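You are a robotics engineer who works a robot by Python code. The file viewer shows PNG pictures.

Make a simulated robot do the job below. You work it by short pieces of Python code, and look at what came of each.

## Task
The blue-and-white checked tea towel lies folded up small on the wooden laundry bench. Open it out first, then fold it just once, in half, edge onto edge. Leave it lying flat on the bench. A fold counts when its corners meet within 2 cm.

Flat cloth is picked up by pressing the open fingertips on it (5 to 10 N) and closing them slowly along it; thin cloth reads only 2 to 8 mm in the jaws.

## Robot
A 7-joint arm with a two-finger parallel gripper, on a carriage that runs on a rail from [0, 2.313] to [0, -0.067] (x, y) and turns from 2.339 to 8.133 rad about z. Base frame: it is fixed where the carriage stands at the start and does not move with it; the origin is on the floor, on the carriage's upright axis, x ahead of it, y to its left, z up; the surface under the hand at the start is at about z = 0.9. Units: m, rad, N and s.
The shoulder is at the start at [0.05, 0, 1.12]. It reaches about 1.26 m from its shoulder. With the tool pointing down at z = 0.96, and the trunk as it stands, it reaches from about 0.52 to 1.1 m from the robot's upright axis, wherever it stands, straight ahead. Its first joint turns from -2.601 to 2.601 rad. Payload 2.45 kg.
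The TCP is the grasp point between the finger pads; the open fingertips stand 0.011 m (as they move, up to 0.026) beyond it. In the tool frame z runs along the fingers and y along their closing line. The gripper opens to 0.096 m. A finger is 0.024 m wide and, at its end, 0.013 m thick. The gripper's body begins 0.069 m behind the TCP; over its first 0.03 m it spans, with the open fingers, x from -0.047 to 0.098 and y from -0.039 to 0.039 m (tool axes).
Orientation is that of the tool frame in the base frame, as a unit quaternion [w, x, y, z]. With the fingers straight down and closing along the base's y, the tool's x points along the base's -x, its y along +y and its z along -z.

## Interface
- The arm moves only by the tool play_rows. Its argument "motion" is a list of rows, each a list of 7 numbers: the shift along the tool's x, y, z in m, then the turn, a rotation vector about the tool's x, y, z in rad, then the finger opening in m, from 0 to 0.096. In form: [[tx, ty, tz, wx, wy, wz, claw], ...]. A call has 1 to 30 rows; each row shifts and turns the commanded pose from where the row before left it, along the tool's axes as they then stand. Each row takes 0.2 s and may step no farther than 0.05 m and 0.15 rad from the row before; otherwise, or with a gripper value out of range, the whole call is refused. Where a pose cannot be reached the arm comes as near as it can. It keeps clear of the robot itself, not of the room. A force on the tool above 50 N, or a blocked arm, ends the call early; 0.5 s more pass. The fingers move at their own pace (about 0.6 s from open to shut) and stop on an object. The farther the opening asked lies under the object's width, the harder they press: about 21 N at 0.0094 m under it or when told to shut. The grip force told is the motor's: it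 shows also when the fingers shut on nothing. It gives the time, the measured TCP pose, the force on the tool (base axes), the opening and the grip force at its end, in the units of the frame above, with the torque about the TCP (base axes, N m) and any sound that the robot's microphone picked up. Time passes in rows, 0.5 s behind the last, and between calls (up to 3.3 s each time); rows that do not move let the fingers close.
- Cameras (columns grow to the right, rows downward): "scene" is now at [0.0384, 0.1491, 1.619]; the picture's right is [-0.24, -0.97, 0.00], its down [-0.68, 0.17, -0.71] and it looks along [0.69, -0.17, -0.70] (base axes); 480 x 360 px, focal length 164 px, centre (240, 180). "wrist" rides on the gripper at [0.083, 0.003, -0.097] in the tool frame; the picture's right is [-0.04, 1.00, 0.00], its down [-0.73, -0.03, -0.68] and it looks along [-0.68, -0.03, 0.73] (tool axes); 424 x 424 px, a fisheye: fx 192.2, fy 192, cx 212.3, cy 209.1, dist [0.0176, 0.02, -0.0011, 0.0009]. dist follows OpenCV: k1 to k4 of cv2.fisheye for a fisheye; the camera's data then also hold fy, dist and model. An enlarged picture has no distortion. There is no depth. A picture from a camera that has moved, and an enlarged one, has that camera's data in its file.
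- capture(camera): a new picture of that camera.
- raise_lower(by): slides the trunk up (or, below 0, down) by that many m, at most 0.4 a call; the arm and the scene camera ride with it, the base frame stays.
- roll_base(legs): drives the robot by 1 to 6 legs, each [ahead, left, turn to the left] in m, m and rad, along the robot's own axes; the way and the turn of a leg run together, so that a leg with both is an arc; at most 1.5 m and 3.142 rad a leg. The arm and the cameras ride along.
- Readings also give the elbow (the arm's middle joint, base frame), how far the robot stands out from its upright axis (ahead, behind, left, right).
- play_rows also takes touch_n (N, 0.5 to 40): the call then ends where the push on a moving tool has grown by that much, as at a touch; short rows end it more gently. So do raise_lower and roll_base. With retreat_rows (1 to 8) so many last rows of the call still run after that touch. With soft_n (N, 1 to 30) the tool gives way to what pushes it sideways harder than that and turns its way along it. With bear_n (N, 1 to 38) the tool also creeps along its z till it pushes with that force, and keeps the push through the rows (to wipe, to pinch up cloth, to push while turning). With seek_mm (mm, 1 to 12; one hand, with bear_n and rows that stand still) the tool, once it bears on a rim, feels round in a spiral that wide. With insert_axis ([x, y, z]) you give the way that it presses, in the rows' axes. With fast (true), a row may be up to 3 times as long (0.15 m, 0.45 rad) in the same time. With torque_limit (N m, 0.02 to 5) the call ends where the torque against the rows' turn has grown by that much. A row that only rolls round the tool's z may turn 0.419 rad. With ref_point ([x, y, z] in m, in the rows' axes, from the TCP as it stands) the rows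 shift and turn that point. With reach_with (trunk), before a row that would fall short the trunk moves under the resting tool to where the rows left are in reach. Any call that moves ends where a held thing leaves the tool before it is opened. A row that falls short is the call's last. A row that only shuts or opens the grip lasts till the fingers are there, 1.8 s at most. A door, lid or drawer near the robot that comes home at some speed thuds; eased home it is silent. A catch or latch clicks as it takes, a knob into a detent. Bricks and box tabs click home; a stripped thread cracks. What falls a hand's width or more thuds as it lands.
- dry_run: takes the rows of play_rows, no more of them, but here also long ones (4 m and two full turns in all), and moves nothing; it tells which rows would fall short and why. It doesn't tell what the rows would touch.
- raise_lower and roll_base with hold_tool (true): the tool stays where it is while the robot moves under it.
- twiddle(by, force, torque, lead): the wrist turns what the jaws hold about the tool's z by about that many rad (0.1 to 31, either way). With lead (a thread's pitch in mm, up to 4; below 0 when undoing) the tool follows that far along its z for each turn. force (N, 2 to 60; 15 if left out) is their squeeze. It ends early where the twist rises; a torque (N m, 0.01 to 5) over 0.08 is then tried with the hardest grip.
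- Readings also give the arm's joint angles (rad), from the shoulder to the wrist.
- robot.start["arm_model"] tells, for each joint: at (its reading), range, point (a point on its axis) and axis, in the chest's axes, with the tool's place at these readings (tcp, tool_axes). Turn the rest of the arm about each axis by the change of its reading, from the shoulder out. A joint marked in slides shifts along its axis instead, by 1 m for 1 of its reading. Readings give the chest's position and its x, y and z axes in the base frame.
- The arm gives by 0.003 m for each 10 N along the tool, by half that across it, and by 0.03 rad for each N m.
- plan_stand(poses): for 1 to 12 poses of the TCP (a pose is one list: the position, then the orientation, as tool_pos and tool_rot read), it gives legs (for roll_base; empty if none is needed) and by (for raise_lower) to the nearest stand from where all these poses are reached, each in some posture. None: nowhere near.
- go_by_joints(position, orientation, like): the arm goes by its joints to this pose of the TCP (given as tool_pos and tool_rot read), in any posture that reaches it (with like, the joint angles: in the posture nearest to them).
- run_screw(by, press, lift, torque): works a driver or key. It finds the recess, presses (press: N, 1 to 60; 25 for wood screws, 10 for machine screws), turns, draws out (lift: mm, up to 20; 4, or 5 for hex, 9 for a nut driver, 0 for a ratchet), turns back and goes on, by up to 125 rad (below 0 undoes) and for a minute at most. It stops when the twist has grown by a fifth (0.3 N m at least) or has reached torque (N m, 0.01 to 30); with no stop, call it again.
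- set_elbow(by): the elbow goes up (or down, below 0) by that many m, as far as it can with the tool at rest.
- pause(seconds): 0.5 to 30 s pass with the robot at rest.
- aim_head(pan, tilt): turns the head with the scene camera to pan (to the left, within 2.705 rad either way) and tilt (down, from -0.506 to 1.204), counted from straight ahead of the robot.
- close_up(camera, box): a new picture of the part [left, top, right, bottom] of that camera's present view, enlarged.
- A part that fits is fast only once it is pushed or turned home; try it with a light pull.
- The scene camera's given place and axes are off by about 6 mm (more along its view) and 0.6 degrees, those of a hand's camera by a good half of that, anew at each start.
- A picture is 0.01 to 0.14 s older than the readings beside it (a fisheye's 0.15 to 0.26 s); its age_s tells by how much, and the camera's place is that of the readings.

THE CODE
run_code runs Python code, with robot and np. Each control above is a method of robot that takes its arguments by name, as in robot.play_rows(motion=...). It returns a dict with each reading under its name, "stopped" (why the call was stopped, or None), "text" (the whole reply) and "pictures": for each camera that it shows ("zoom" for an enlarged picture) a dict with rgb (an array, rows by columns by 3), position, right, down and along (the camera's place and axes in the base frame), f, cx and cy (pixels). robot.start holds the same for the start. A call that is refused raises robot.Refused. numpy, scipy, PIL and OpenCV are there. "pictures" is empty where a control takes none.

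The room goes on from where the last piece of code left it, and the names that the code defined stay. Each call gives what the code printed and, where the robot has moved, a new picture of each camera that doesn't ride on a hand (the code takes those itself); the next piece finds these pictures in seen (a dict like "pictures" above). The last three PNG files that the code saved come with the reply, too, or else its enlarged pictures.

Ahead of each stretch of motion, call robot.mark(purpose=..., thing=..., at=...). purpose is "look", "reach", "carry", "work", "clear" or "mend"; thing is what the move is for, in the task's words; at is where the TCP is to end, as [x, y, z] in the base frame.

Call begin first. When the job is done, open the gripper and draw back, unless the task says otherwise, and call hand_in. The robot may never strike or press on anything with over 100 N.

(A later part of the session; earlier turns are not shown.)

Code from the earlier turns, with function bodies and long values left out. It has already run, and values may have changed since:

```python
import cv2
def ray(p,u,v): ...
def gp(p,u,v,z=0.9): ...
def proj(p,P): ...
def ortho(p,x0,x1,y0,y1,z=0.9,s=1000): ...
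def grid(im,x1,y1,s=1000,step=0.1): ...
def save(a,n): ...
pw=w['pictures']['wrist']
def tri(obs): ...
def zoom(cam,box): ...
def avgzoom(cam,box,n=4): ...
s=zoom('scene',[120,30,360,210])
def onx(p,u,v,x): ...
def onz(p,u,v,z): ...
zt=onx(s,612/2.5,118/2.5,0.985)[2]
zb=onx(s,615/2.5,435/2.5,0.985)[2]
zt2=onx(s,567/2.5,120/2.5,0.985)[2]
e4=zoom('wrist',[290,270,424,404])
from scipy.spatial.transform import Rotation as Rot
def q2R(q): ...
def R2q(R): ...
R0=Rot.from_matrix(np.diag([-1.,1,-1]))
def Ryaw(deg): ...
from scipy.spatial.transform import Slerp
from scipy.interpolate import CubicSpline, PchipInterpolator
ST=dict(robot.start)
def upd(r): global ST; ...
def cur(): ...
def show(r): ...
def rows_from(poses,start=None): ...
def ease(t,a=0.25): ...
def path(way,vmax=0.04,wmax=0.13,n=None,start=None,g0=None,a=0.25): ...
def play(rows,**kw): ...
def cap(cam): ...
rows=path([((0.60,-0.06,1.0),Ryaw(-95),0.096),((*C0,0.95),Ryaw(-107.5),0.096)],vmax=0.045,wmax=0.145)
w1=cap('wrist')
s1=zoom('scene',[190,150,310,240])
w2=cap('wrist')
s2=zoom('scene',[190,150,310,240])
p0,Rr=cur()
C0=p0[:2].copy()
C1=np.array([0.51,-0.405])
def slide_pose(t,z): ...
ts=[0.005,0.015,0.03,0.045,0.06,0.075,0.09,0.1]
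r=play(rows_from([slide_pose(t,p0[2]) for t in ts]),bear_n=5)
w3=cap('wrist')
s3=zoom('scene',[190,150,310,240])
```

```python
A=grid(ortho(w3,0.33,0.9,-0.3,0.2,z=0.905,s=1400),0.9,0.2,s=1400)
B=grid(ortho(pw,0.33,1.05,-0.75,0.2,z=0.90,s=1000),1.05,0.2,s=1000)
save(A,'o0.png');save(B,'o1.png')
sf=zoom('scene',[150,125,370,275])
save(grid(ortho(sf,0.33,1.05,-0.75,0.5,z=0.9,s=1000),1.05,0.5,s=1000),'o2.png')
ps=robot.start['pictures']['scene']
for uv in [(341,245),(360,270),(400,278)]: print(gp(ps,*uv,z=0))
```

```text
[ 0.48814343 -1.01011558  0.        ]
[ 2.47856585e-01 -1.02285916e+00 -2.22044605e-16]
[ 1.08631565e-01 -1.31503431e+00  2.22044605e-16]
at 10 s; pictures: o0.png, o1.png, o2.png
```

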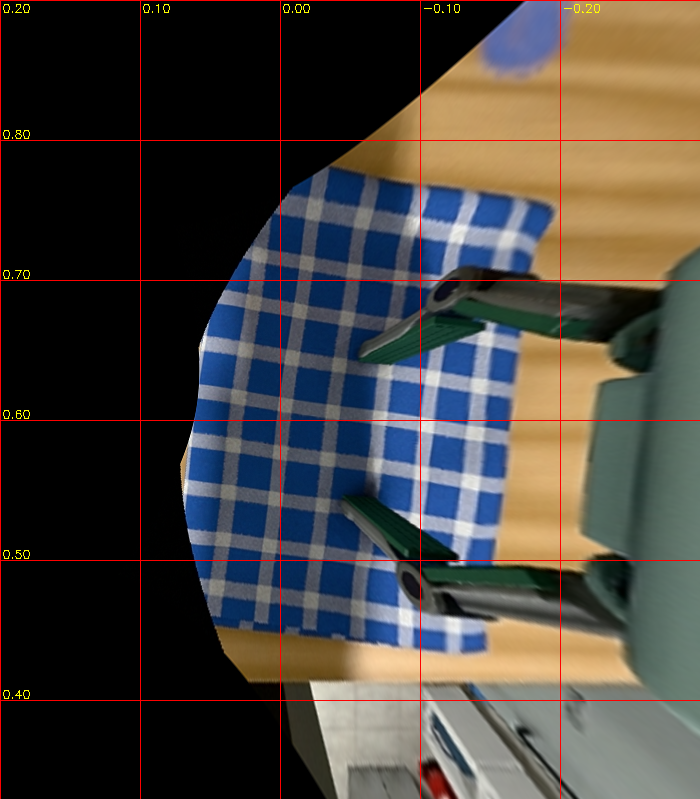

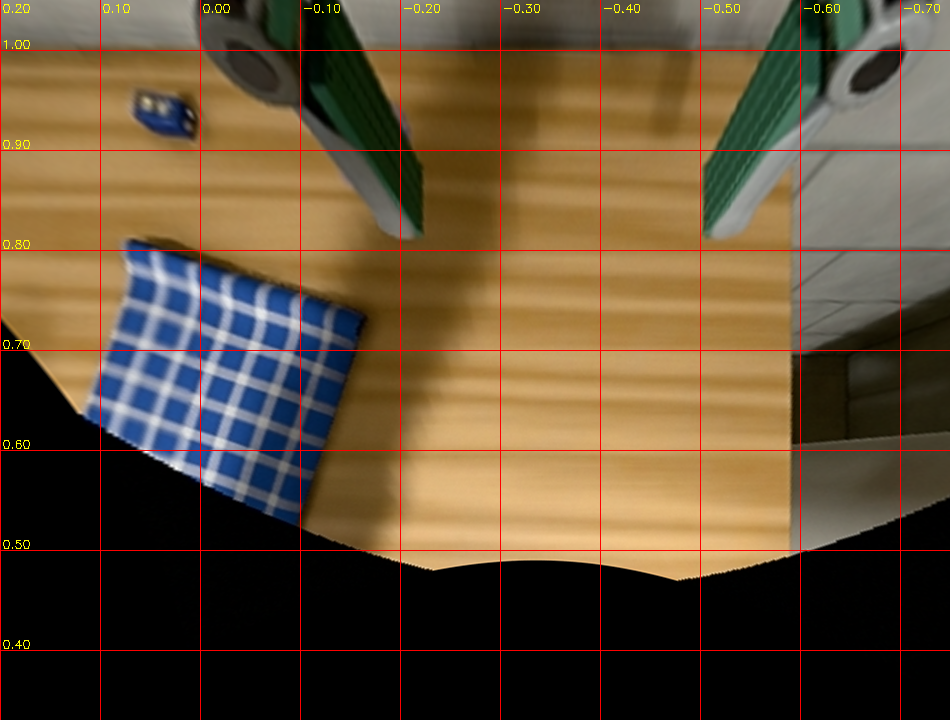

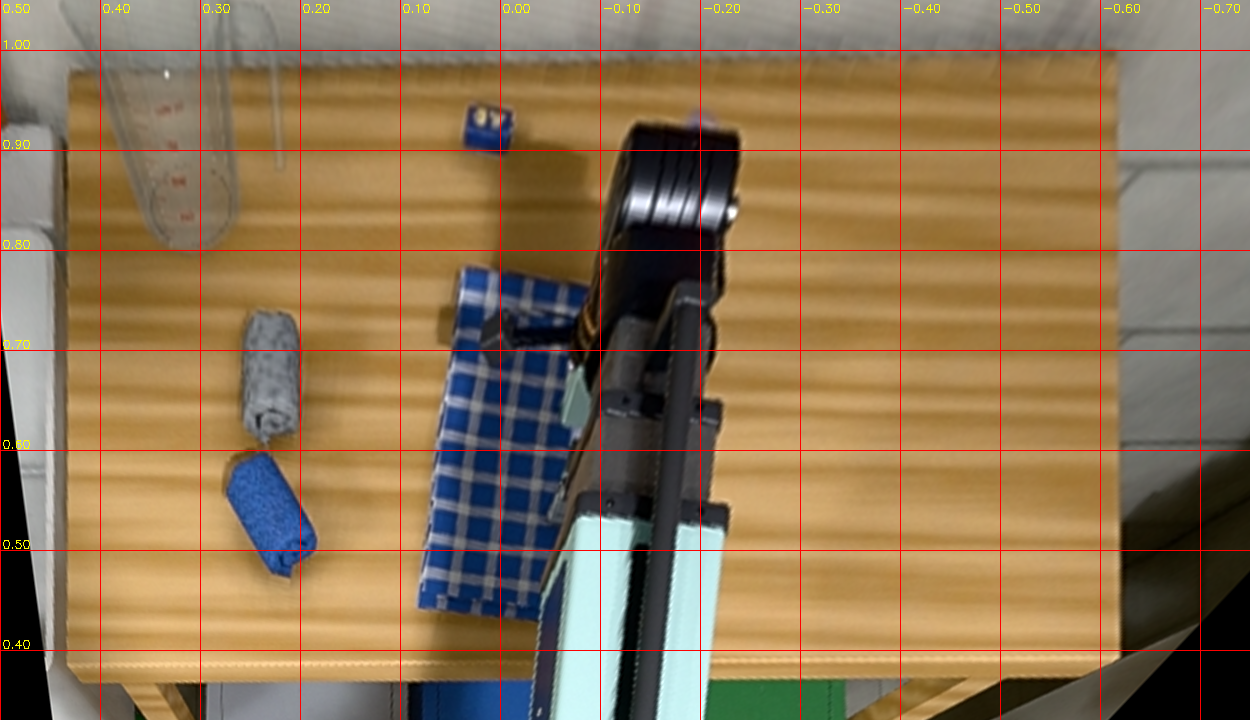

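```python
p1,R1=cur()
C1=np.array([0.53,-0.39])
robot.mark(purpose='work',thing='tea towel',at=[0.53,-0.39,0.913])
ts=0.1+0.9*ease(np.arange(1,31)/30,0.2)
rows=rows_from([slide_pose(t,p1[2]) for t in ts])
print(np.abs(np.array(rows)).max(0))
r=play(rows,bear_n=5)
w4=cap('wrist');s4=zoom('scene',[230,150,370,255])
save(cv2.resize(w4['rgb'],None,fx=2,fy=2),'w.png')
save(cv2.resize(s4['rgb'],None,fx=2,fy=2),'z1.png')
save(grid(ortho(w4,0.33,0.8,-0.65,-0.1,z=0.903,s=1400),0.8,-0.1,s=1400),'o0.png')
```

```text
[1.38888580e-02 1.52761948e-02 7.34192596e-06 1.05279585e-03
 7.13414070e-03 7.40616689e-02 9.60000000e-02]
{'stopped': None, 'time': 15.9, 'tool_pos': [0.5317, -0.3898, 0.9128], 'tool_rot': [0.0, 0.002, 1.0, 0.0], 'force': [0.2, 2.6, 6.0], 'ft_torque': [0.16, 0.03, -0.01], 'finger_gap': 0.0965, 'grip_force': 0.3, 'joint angles': [0.682, 1.587, 0.086, 0.073, 0.002, -1.588, -0.679]}
at 16 s; pictures: scene, w.png, z1.png, o0.png
```

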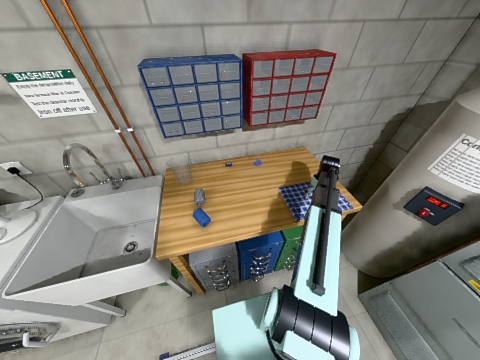

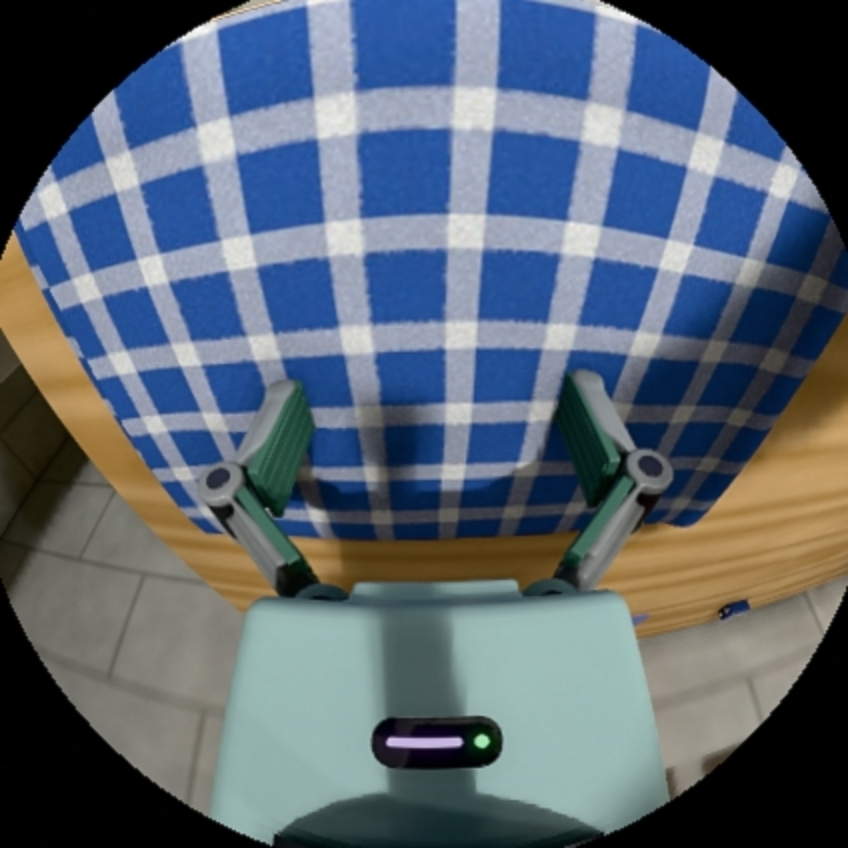

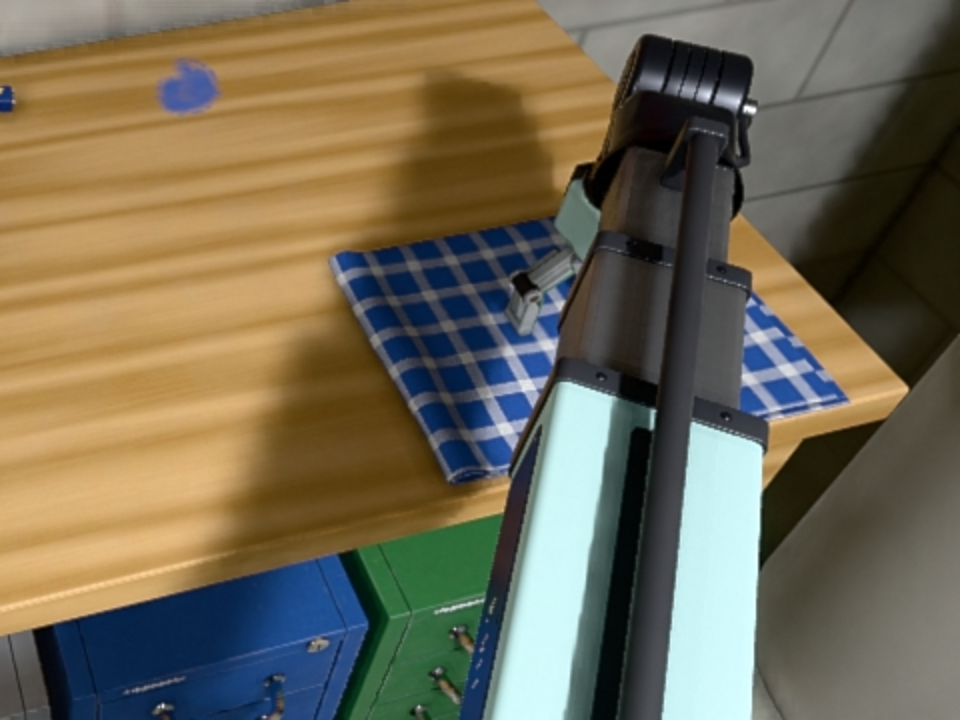

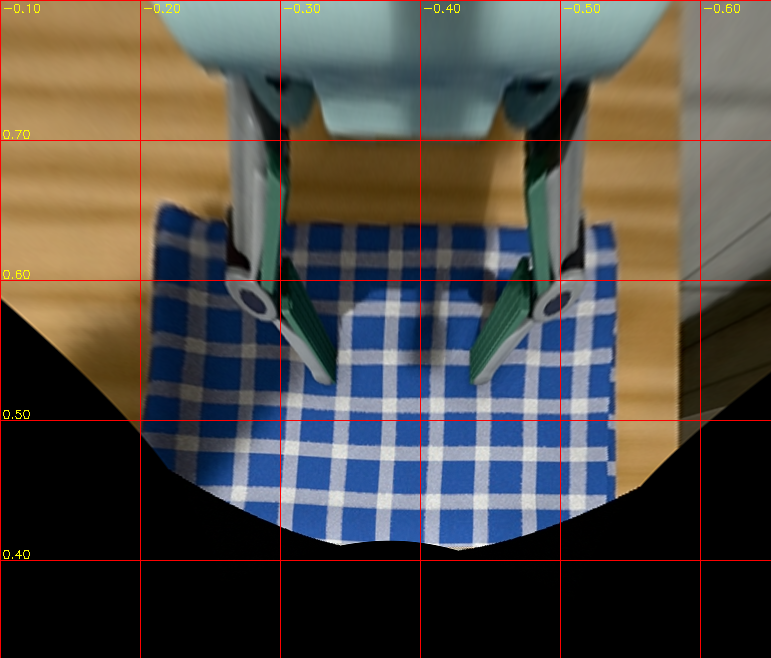

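```python
p,R=cur()
robot.mark(purpose='reach',thing='top layers of the tea towel',at=[0.56,-0.535,0.94])
rows=path([((p[0],p[1]-0.003,0.945),Ryaw(3),0.096),((0.55,-0.48,0.965),Ryaw(55),0.085),((0.56,-0.535,0.945),Ryaw(90),0.075)],vmax=0.03,wmax=0.145)
print(len(rows))
r=play(rows)
w5=cap('wrist');s5=zoom('scene',[260,160,360,235])
save(cv2.resize(w5['rgb'],None,fx=2,fy=2),'w.png')
save(cv2.resize(s5['rgb'],None,fx=2,fy=2),'z1.png')
def wz(P,half=40,n=3):
    c=cap('wrist');u,v=proj(c,np.array(P));u=np.clip(u,half,424-half);v=np.clip(v,half,424-half)
    return avgzoom('wrist',[u-half,v-half,u+half,v+half],n)
zs=[wz((x,-0.535,0.903),36) for x in (0.42,0.49,0.56,0.63)]
save(np.vstack([np.hstack([cv2.resize(q['rgb'],None,fx=1.5,fy=1.5,interpolation=cv2.INTER_CUBIC) for q in zs[i:i+2]]) for i in (0,2)]),'z2.png')
```

```text
16
{'stopped': None, 'time': 19.6, 'tool_pos': [0.5604, -0.5362, 0.9449], 'tool_rot': [0.001, 0.708, -0.706, -0.002], 'force': [-0.1, -0.3, 0.5], 'ft_torque': [-0.01, 0.01, 0.0], 'finger_gap': 0.0758, 'grip_force': 0.1, 'joint angles': [0.812, 1.627, 0.147, 0.136, 0.0, -1.63, -2.386]}
at 20 s; pictures: scene, w.png, z1.png, z2.png
```

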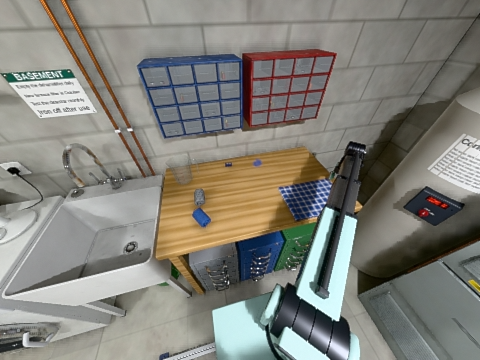

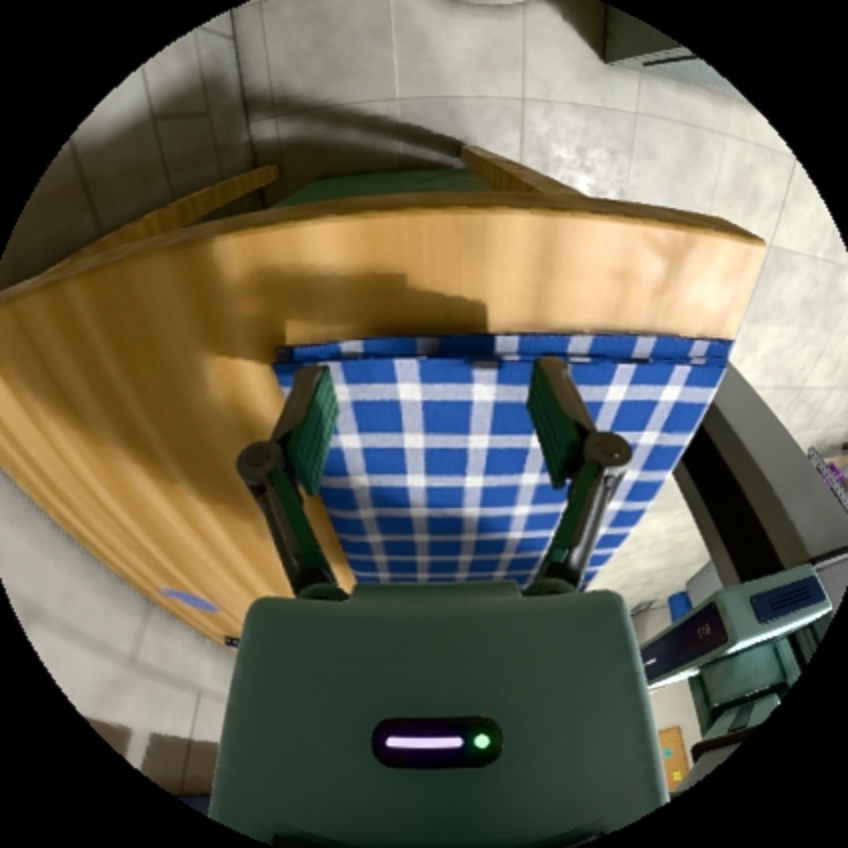

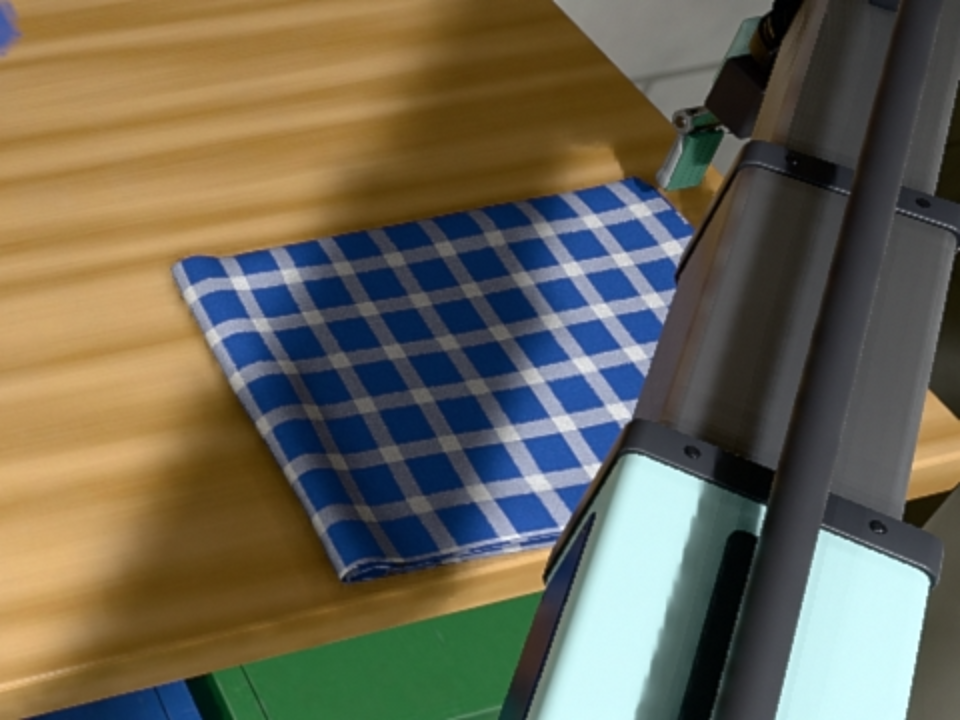

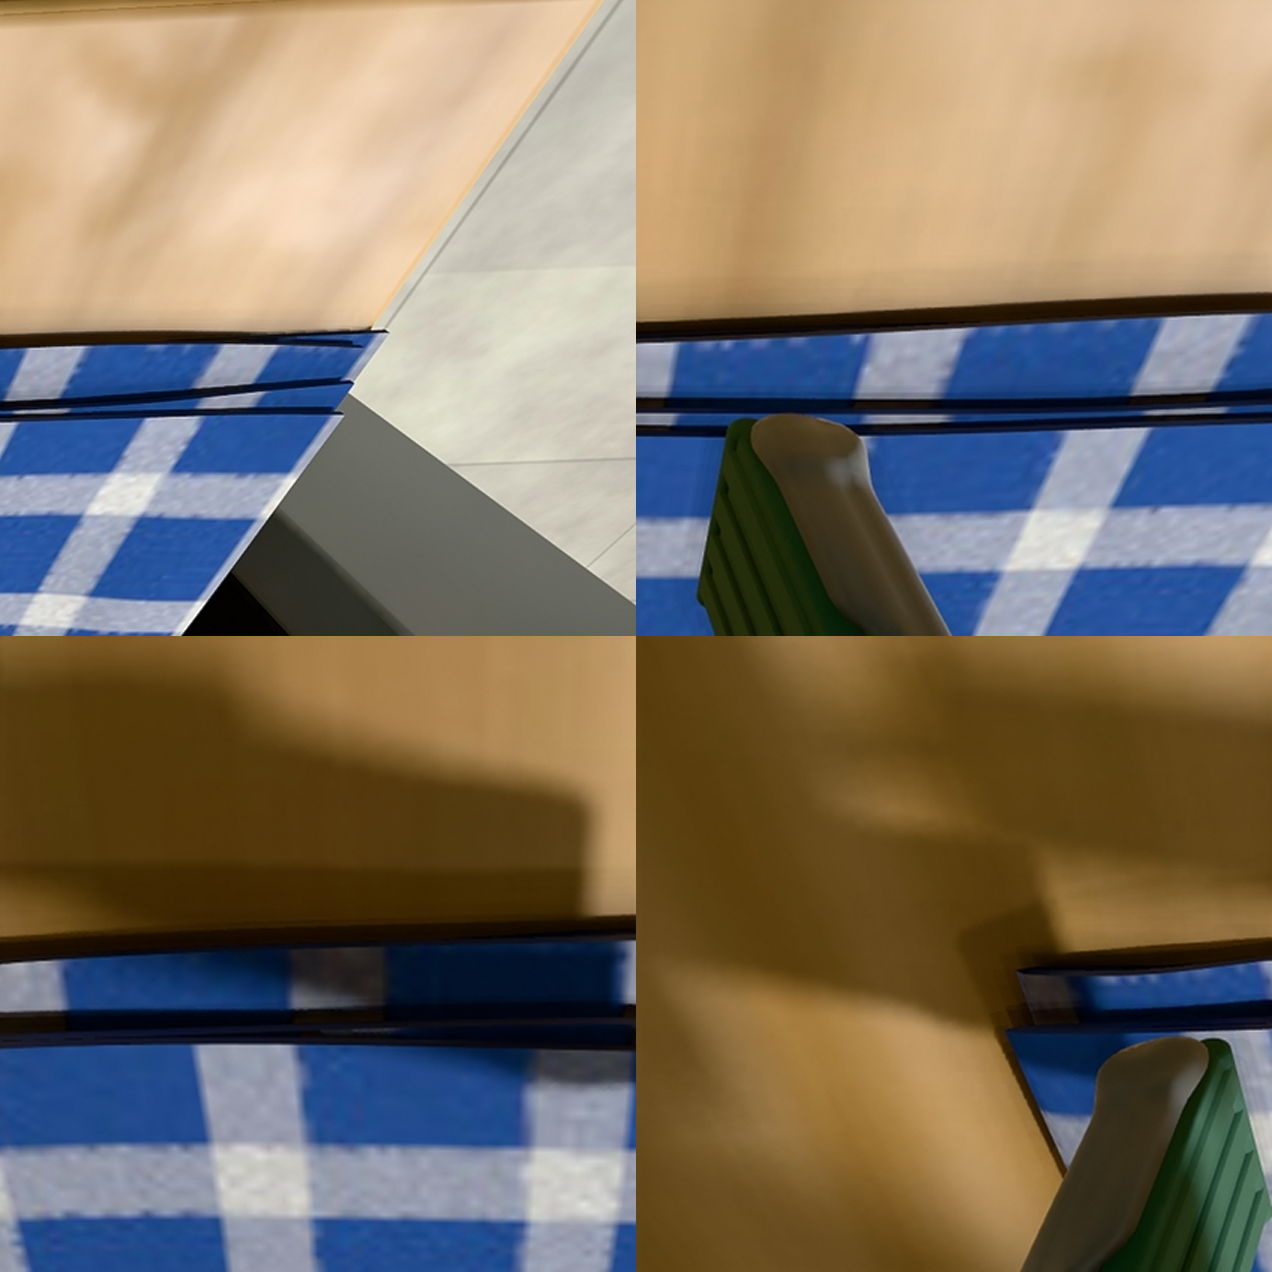

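```python
s6=avgzoom('scene',[285,200,325,230]);save(cv2.resize(s6['rgb'],None,fx=2.5,fy=2.5,interpolation=cv2.INTER_CUBIC),'z1.png')
ww=avgzoom('wrist',[120,130,380,230]);print(ww['rgb'].shape)
def brighten(a,g=0.55): return (255*(a/255.)**g).astype(np.uint8)
zs2=[wz((x,-0.535,0.903),22,4) for x in (0.415,0.625)]
save(np.hstack([brighten(cv2.resize(q['rgb'],None,fx=1.8,fy=1.8,interpolation=cv2.INTER_CUBIC)) for q in zs2]),'z2.png')
def mosaic(zs,x0,x1,y0,y1,z,s):
    out=None
    for q in zs:
        xs=np.arange(x1,x0,-1/s);ys=np.arange(y1,y0,-1/s)
        im=ortho(q,x0,x1,y0,y1,z,s)
        if out is None: out=im
        else:
            m=im.sum(-1)>0;out[m]=im[m]
    return out
m=mosaic([w5]+zs,0.39,0.66,-0.6,-0.48,0.903,4000)
save(grid(m,0.66,-0.48,s=4000,step=0.02),'o0.png')
```

```text
(424, 424, 3)
at 20 s; pictures: z1.png, z2.png, o0.png
```

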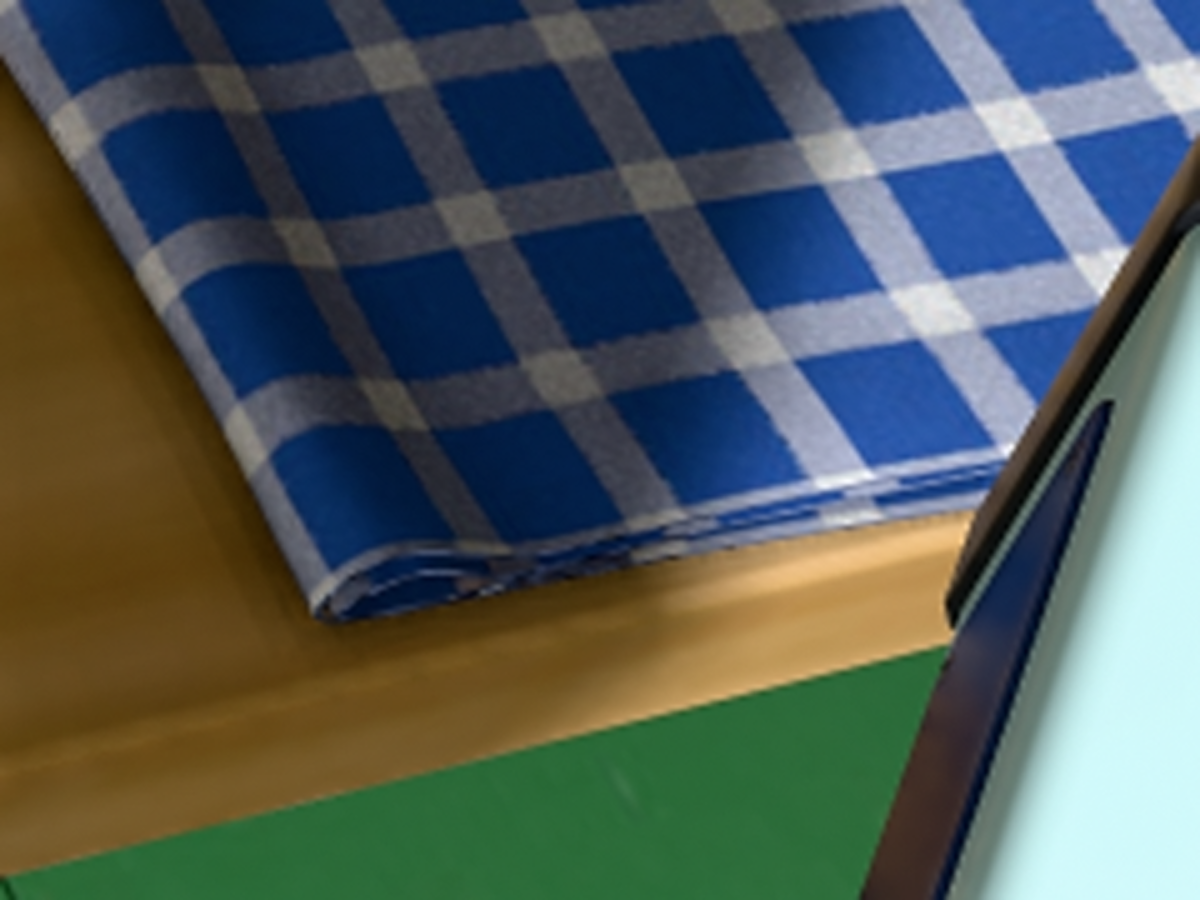

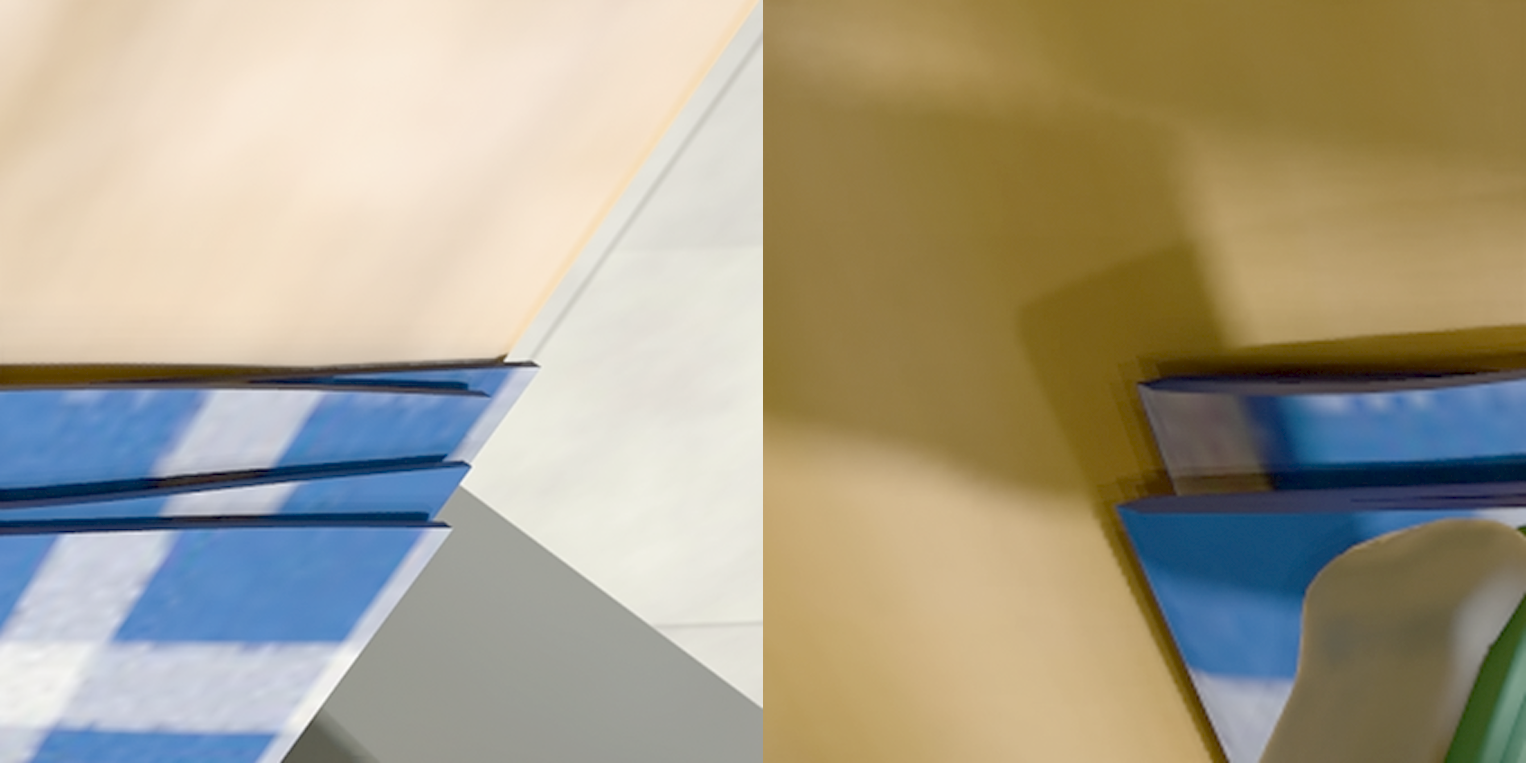

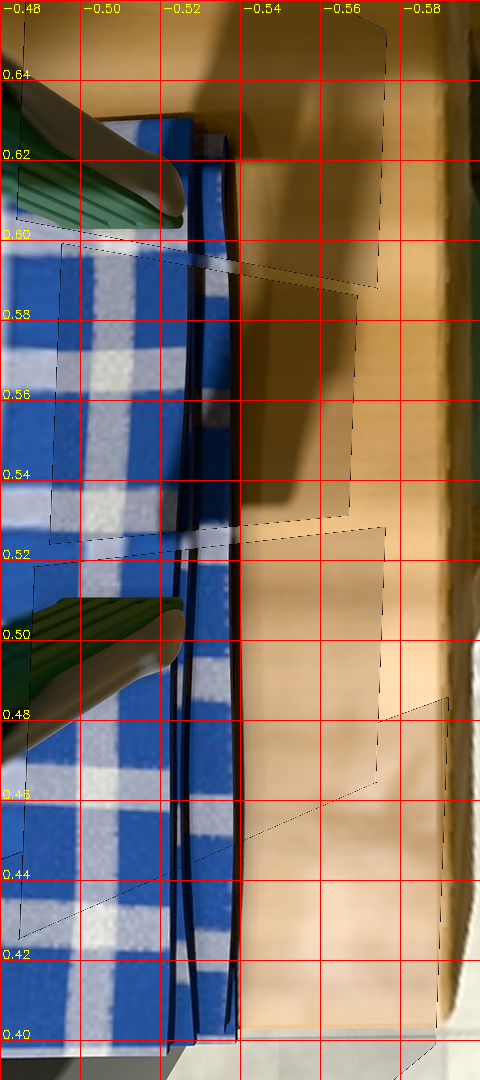

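```python
def tool_pt(pic,u,v,pose,xt=0.012):
    p,R=pose;o=R.inv().apply(pic['position']-p);d=R.inv().apply(ray(pic,u,v));return o+d*(xt-o[0])/d[0]
pose5=cur()
print(tool_pt(zs[1],(742-636)/1.5,420/1.5,pose5),tool_pt(zs[1],(790-636)/1.5,415/1.5,pose5),tool_pt(zs[1],(862-636)/1.5,445/1.5,pose5))
print(tool_pt(zs[3],(1218-636)/1.5,(1040-636)/1.5,pose5),tool_pt(zs[3],(1175-636)/1.5,(1037-636)/1.5,pose5),tool_pt(zs[3],(1100-636)/1.5,(1075-636)/1.5,pose5))
print('pivots 76',tool_pt(w5,259/2,459/2,pose5),tool_pt(w5,607/2,449/2,pose5))
pose4=(np.array([0.5317,-0.3898,0.9128]),q2R([0,0.002,1,0]))
print('pivots 96',tool_pt(w4,220/2,482/2,pose4),tool_pt(w4,650/2,467/2,pose4))
print('tips 96',tool_pt(w4,298/2,381/2,pose4),tool_pt(w4,570/2,373/2,pose4))
f1=avgzoom('wrist',[105,165,195,310]);f2=avgzoom('wrist',[245,165,335,310])
save(np.hstack([brighten(cv2.resize(q['rgb'],None,fx=1.8,fy=1.8,interpolation=cv2.INTER_CUBIC),0.7) for q in (f1,f2)]),'z2.png')
```

```text
[0.012      0.03975518 0.00845357] [0.012      0.0444624  0.00903007] [0.012      0.04978851 0.0037147 ]
[ 0.012      -0.0325139   0.00830597] [ 0.012      -0.03685551  0.00905766] [ 0.012      -0.04265873  0.00318975]
pivots 76 [ 0.012      -0.0434305  -0.03424878] [ 0.012       0.04980215 -0.03408229]
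pivots 96 [ 0.012      -0.05432556 -0.04224344] [ 0.012       0.05888479 -0.04157313]
tips 96 [ 0.012      -0.04197925  0.00013747] [ 0.012       0.04765299 -0.0003596 ]
at 20 s; pictures: z2.png
```

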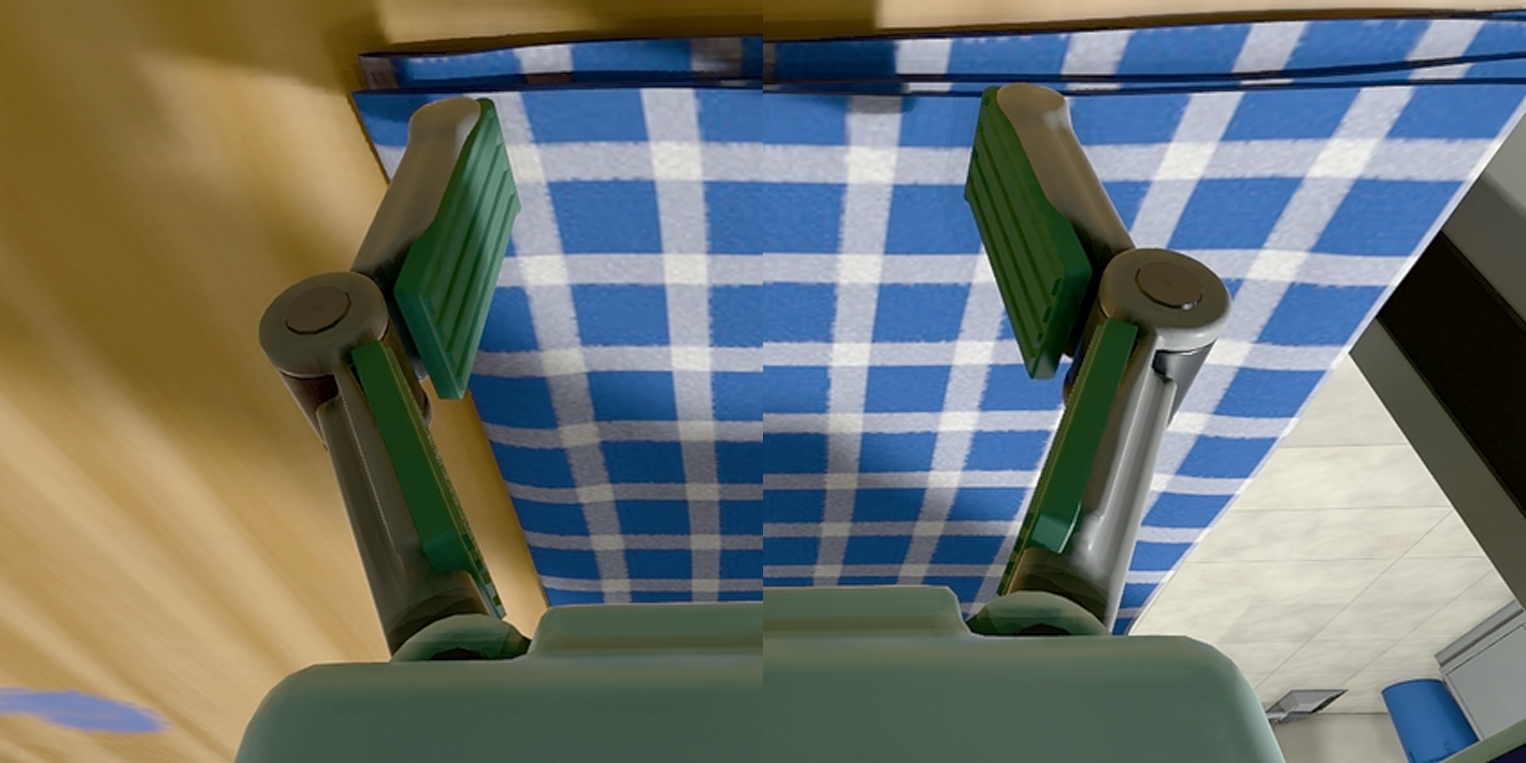

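```python
def ext(g): 
    s=(g/2-0.0146)/0.045;return 0.011+0.045*(np.sqrt(1-s*s)-0.669)
robot.mark(purpose='reach',thing='top layers of the tea towel',at=[0.57,-0.512,0.927])
r=play(path([((0.57,-0.512,0.938),Ryaw(90),0.056)],vmax=0.012))
r=play([[0,0,0.002,0,0,0,0.056]]*9,touch_n=1.5)
def look(name='w.png',half=62,c=(214,190)):
    w=cap('wrist');q=avgzoom('wrist',[c[0]-half,c[1]-half,c[0]+half,c[1]+half],2)
    save(np.hstack([cv2.resize(w['rgb'],None,fx=1.8,fy=1.8,interpolation=cv2.INTER_CUBIC),brighten(cv2.resize(q['rgb'],None,fx=1.8,fy=1.8,interpolation=cv2.INTER_CUBIC),0.7)]),name);return w,q
wa,qa=look('a.png')
r=play([[0,0,0,0,0,0,g] for g in (0.056,0.056,0.0525,0.049,0.0455,0.042,0.0385,0.035,0.035)],bear_n=2)
wb,qb=look('b.png')
```

```text
{'stopped': None, 'time': 20.6, 'tool_pos': [0.5681, -0.5117, 0.9377], 'tool_rot': [-0.003, 0.708, -0.706, 0.002], 'force': [-0.6, -0.6, 0.4], 'ft_torque': [0.0, 0.01, 0.0], 'finger_gap': 0.0559, 'grip_force': 0.0, 'joint angles': [0.78, 1.618, 0.14, 0.129, 0.003, -1.613, -2.356]}
{'stopped': "stopped in row 7: the force on the tool changed by as much as was asked; the commanded pose now lies on the row's line, as far along as the tool got", 'time': 22.4, 'tool_pos': [0.5688, -0.5128, 0.9297], 'tool_rot': [-0.002, 0.708, -0.706, 0.003], 'force': [0.3, -0.2, 1.4], 'ft_torque': [-0.01, -0.02, -0.02], 'finger_gap': 0.0559, 'grip_force': 0.1, 'joint angles': [0.78, 1.606, 0.14, 0.129, 0.003, -1.6, -2.356]}
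{'stopped': None, 'time': 25.8, 'tool_pos': [0.5691, -0.5126, 0.9308], 'tool_rot': [0.002, 0.708, -0.706, 0.004], 'force': [0.0, 0.8, 3.3], 'ft_torque': [-0.03, 0.03, 0.03], 'finger_gap': 0.033, 'grip_force': 1.1, 'joint angles': [0.778, 1.607, 0.14, 0.129, -0.002, -1.6, -2.353]}
at 26 s; pictures: scene, a.png, b.png
```

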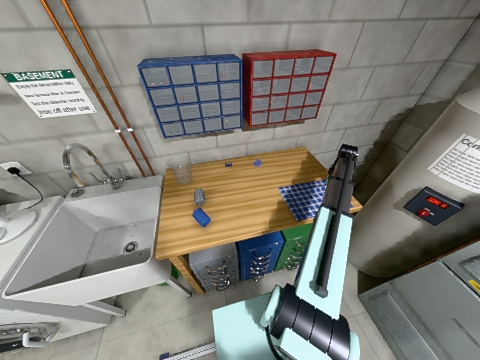

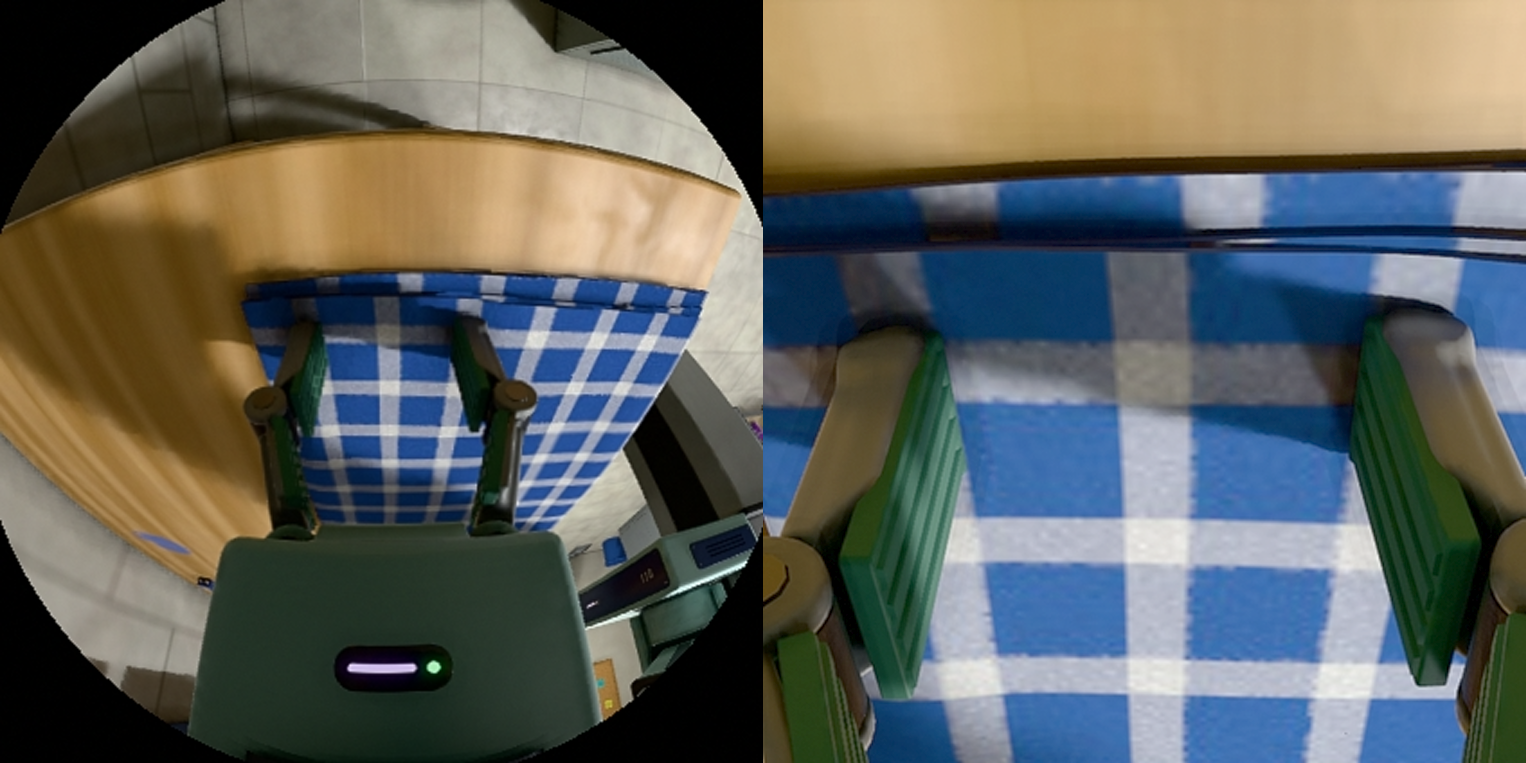

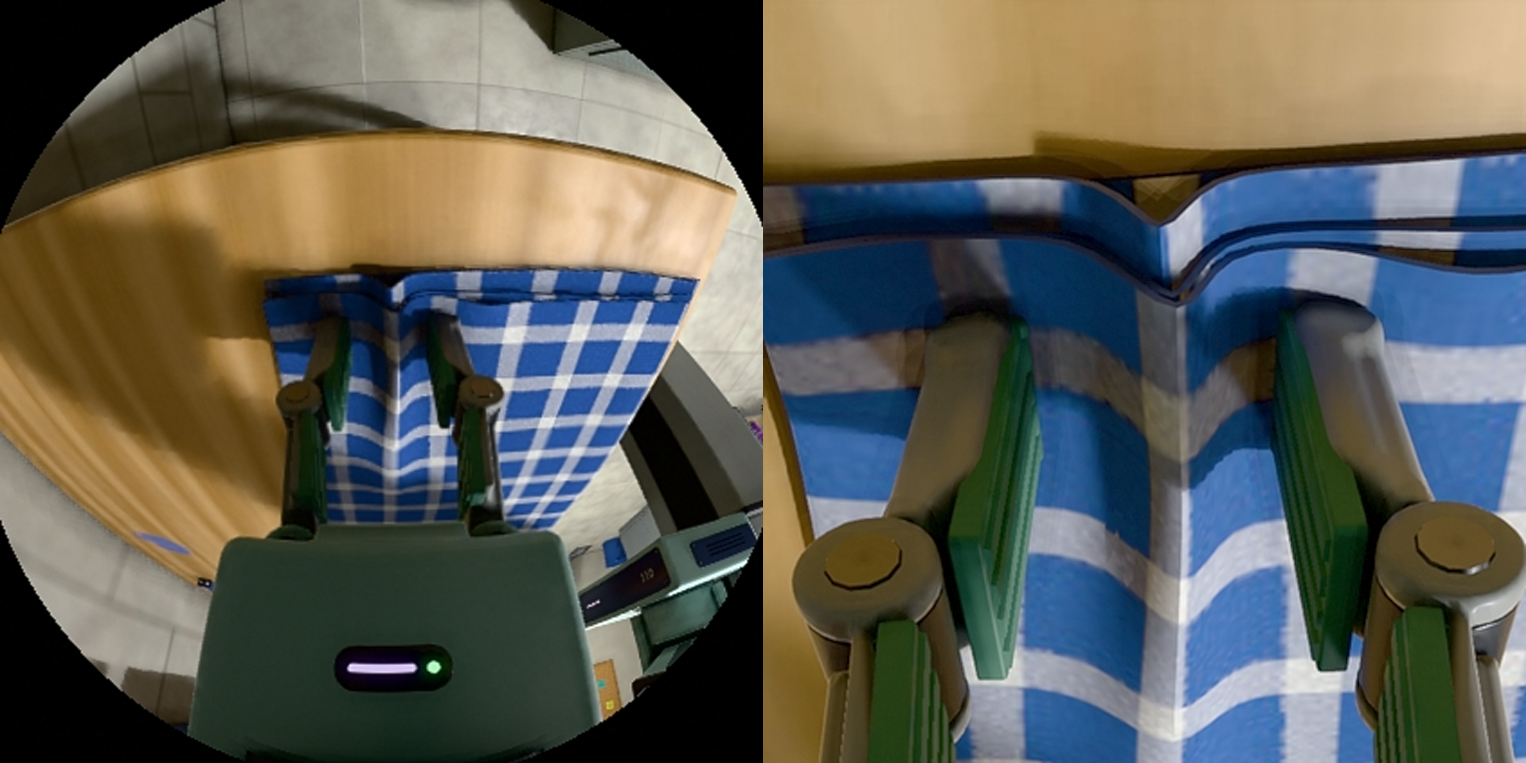

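```python
def wzs(boxes,name,sc=1.2,g=0.55,n=4):
    qs=[avgzoom('wrist',[u-h,v-h,u+h,v+h],n) for u,v,h in boxes]
    save(np.hstack([brighten(cv2.resize(q['rgb'],None,fx=sc,fy=sc,interpolation=cv2.INTER_CUBIC),g) for q in qs]),name);return qs
qs=wzs([(160,163,22),(218,160,20),(372,160,24)],'a.png',1.3,0.45,6)
s6=avgzoom('scene',[280,180,360,240]);save(cv2.resize(s6['rgb'],None,fx=2.5,fy=2.5,interpolation=cv2.INTER_CUBIC),'z1.png')
```

```text
at 26 s; pictures: a.png, z1.png
```

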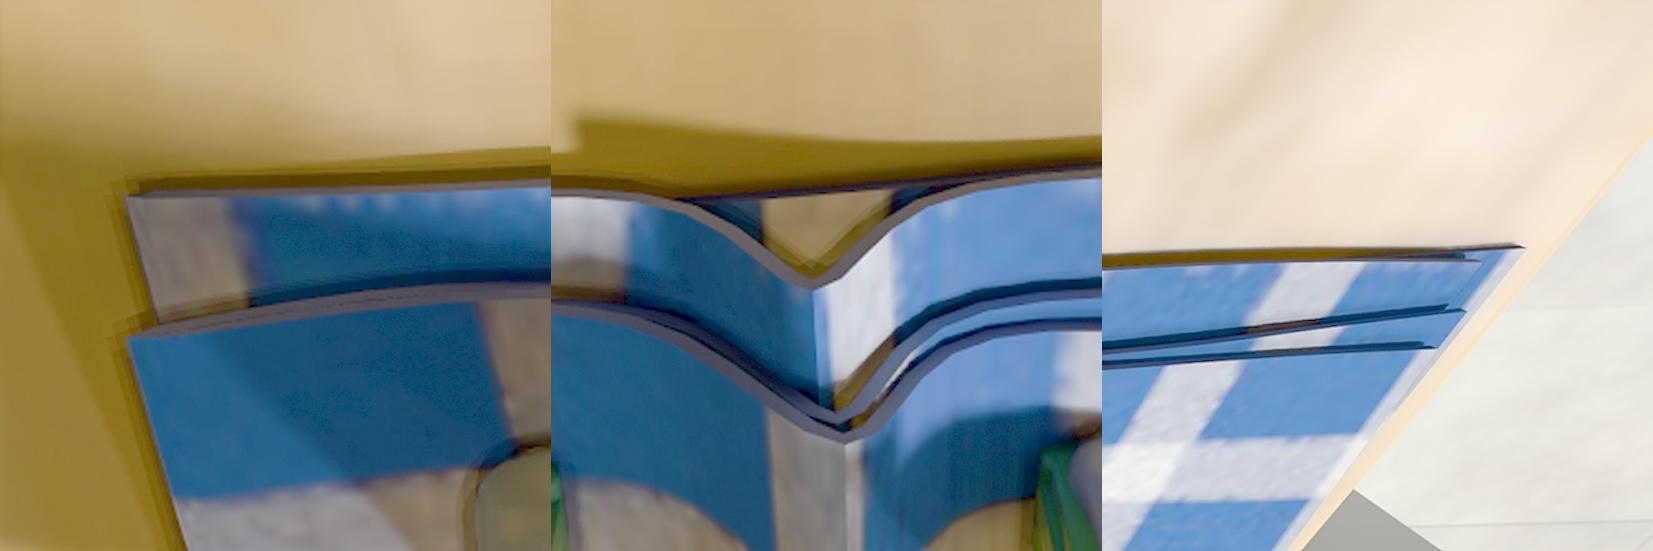

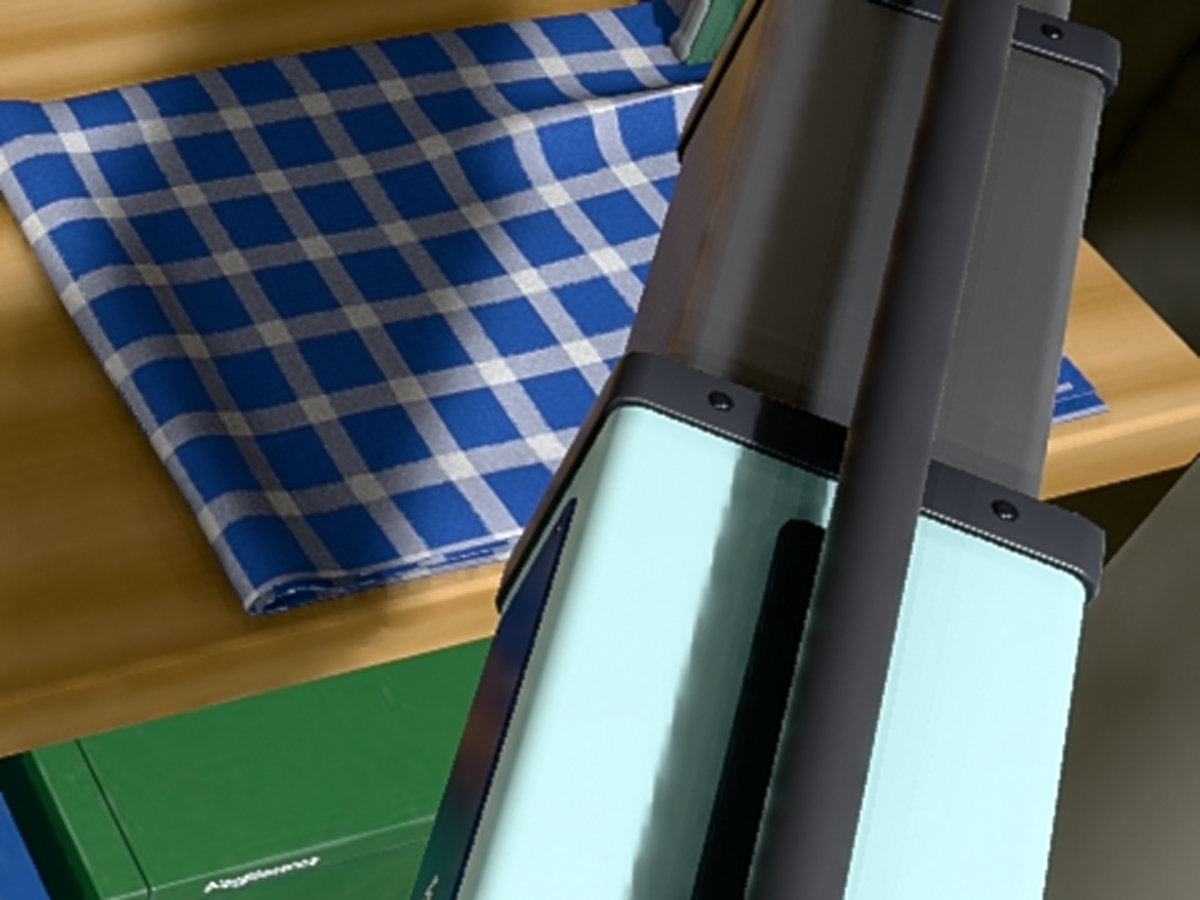

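```python
robot.mark(purpose='mend',thing='ridge in the tea towel',at=[0.569,-0.5126,0.93])
r=play([[0,0,0,0,0,0,g] for g in (0.040,0.046,0.052,0.056)],bear_n=2)
robot.mark(purpose='reach',thing='top two layers of the tea towel',at=[0.52,-0.507,0.93])
p,R=cur()
rows=path([((p[0]-0.002,p[1],0.947),Ryaw(87),0.056),((0.535,-0.51,0.955),Ryaw(35),0.05),((0.52,-0.508,0.943),Ryaw(0),0.048)],vmax=0.03,wmax=0.145)
r=play(rows)
wc,qc=look('a.png')
zs=[wz((x,-0.532,0.903),28) for x in (0.43,0.48,0.53,0.60)]
save(np.vstack([np.hstack([brighten(cv2.resize(q['rgb'],None,fx=1.5,fy=1.5,interpolation=cv2.INTER_CUBIC),0.7) for q in zs[i:i+2]]) for i in (0,2)]),'z2.png')
m=mosaic([wc]+zs,0.39,0.66,-0.6,-0.46,0.903,4000)
save(grid(m,0.66,-0.46,s=4000,step=0.02),'o0.png')
```

```text
{'stopped': None, 'time': 27.4, 'tool_pos': [0.5702, -0.512, 0.9287], 'tool_rot': [-0.001, 0.708, -0.706, 0.001], 'force': [0.4, 0.4, 0.8], 'ft_torque': [0.02, 0.0, 0.01], 'finger_gap': 0.0563, 'grip_force': 0.0, 'joint angles': [0.78, 1.606, 0.14, 0.129, 0.003, -1.6, -2.354]}
{'stopped': None, 'time': 30.8, 'tool_pos': [0.5173, -0.5094, 0.9431], 'tool_rot': [0.001, -0.002, 1.0, -0.002], 'force': [0.0, 0.6, 0.6], 'ft_torque': [-0.01, 0.01, 0.0], 'finger_gap': 0.0481, 'grip_force': 0.0, 'joint angles': [0.827, 1.628, 0.12, 0.112, -0.002, -1.623, -0.831]}
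at 31 s; pictures: scene, a.png, z2.png, o0.png
```

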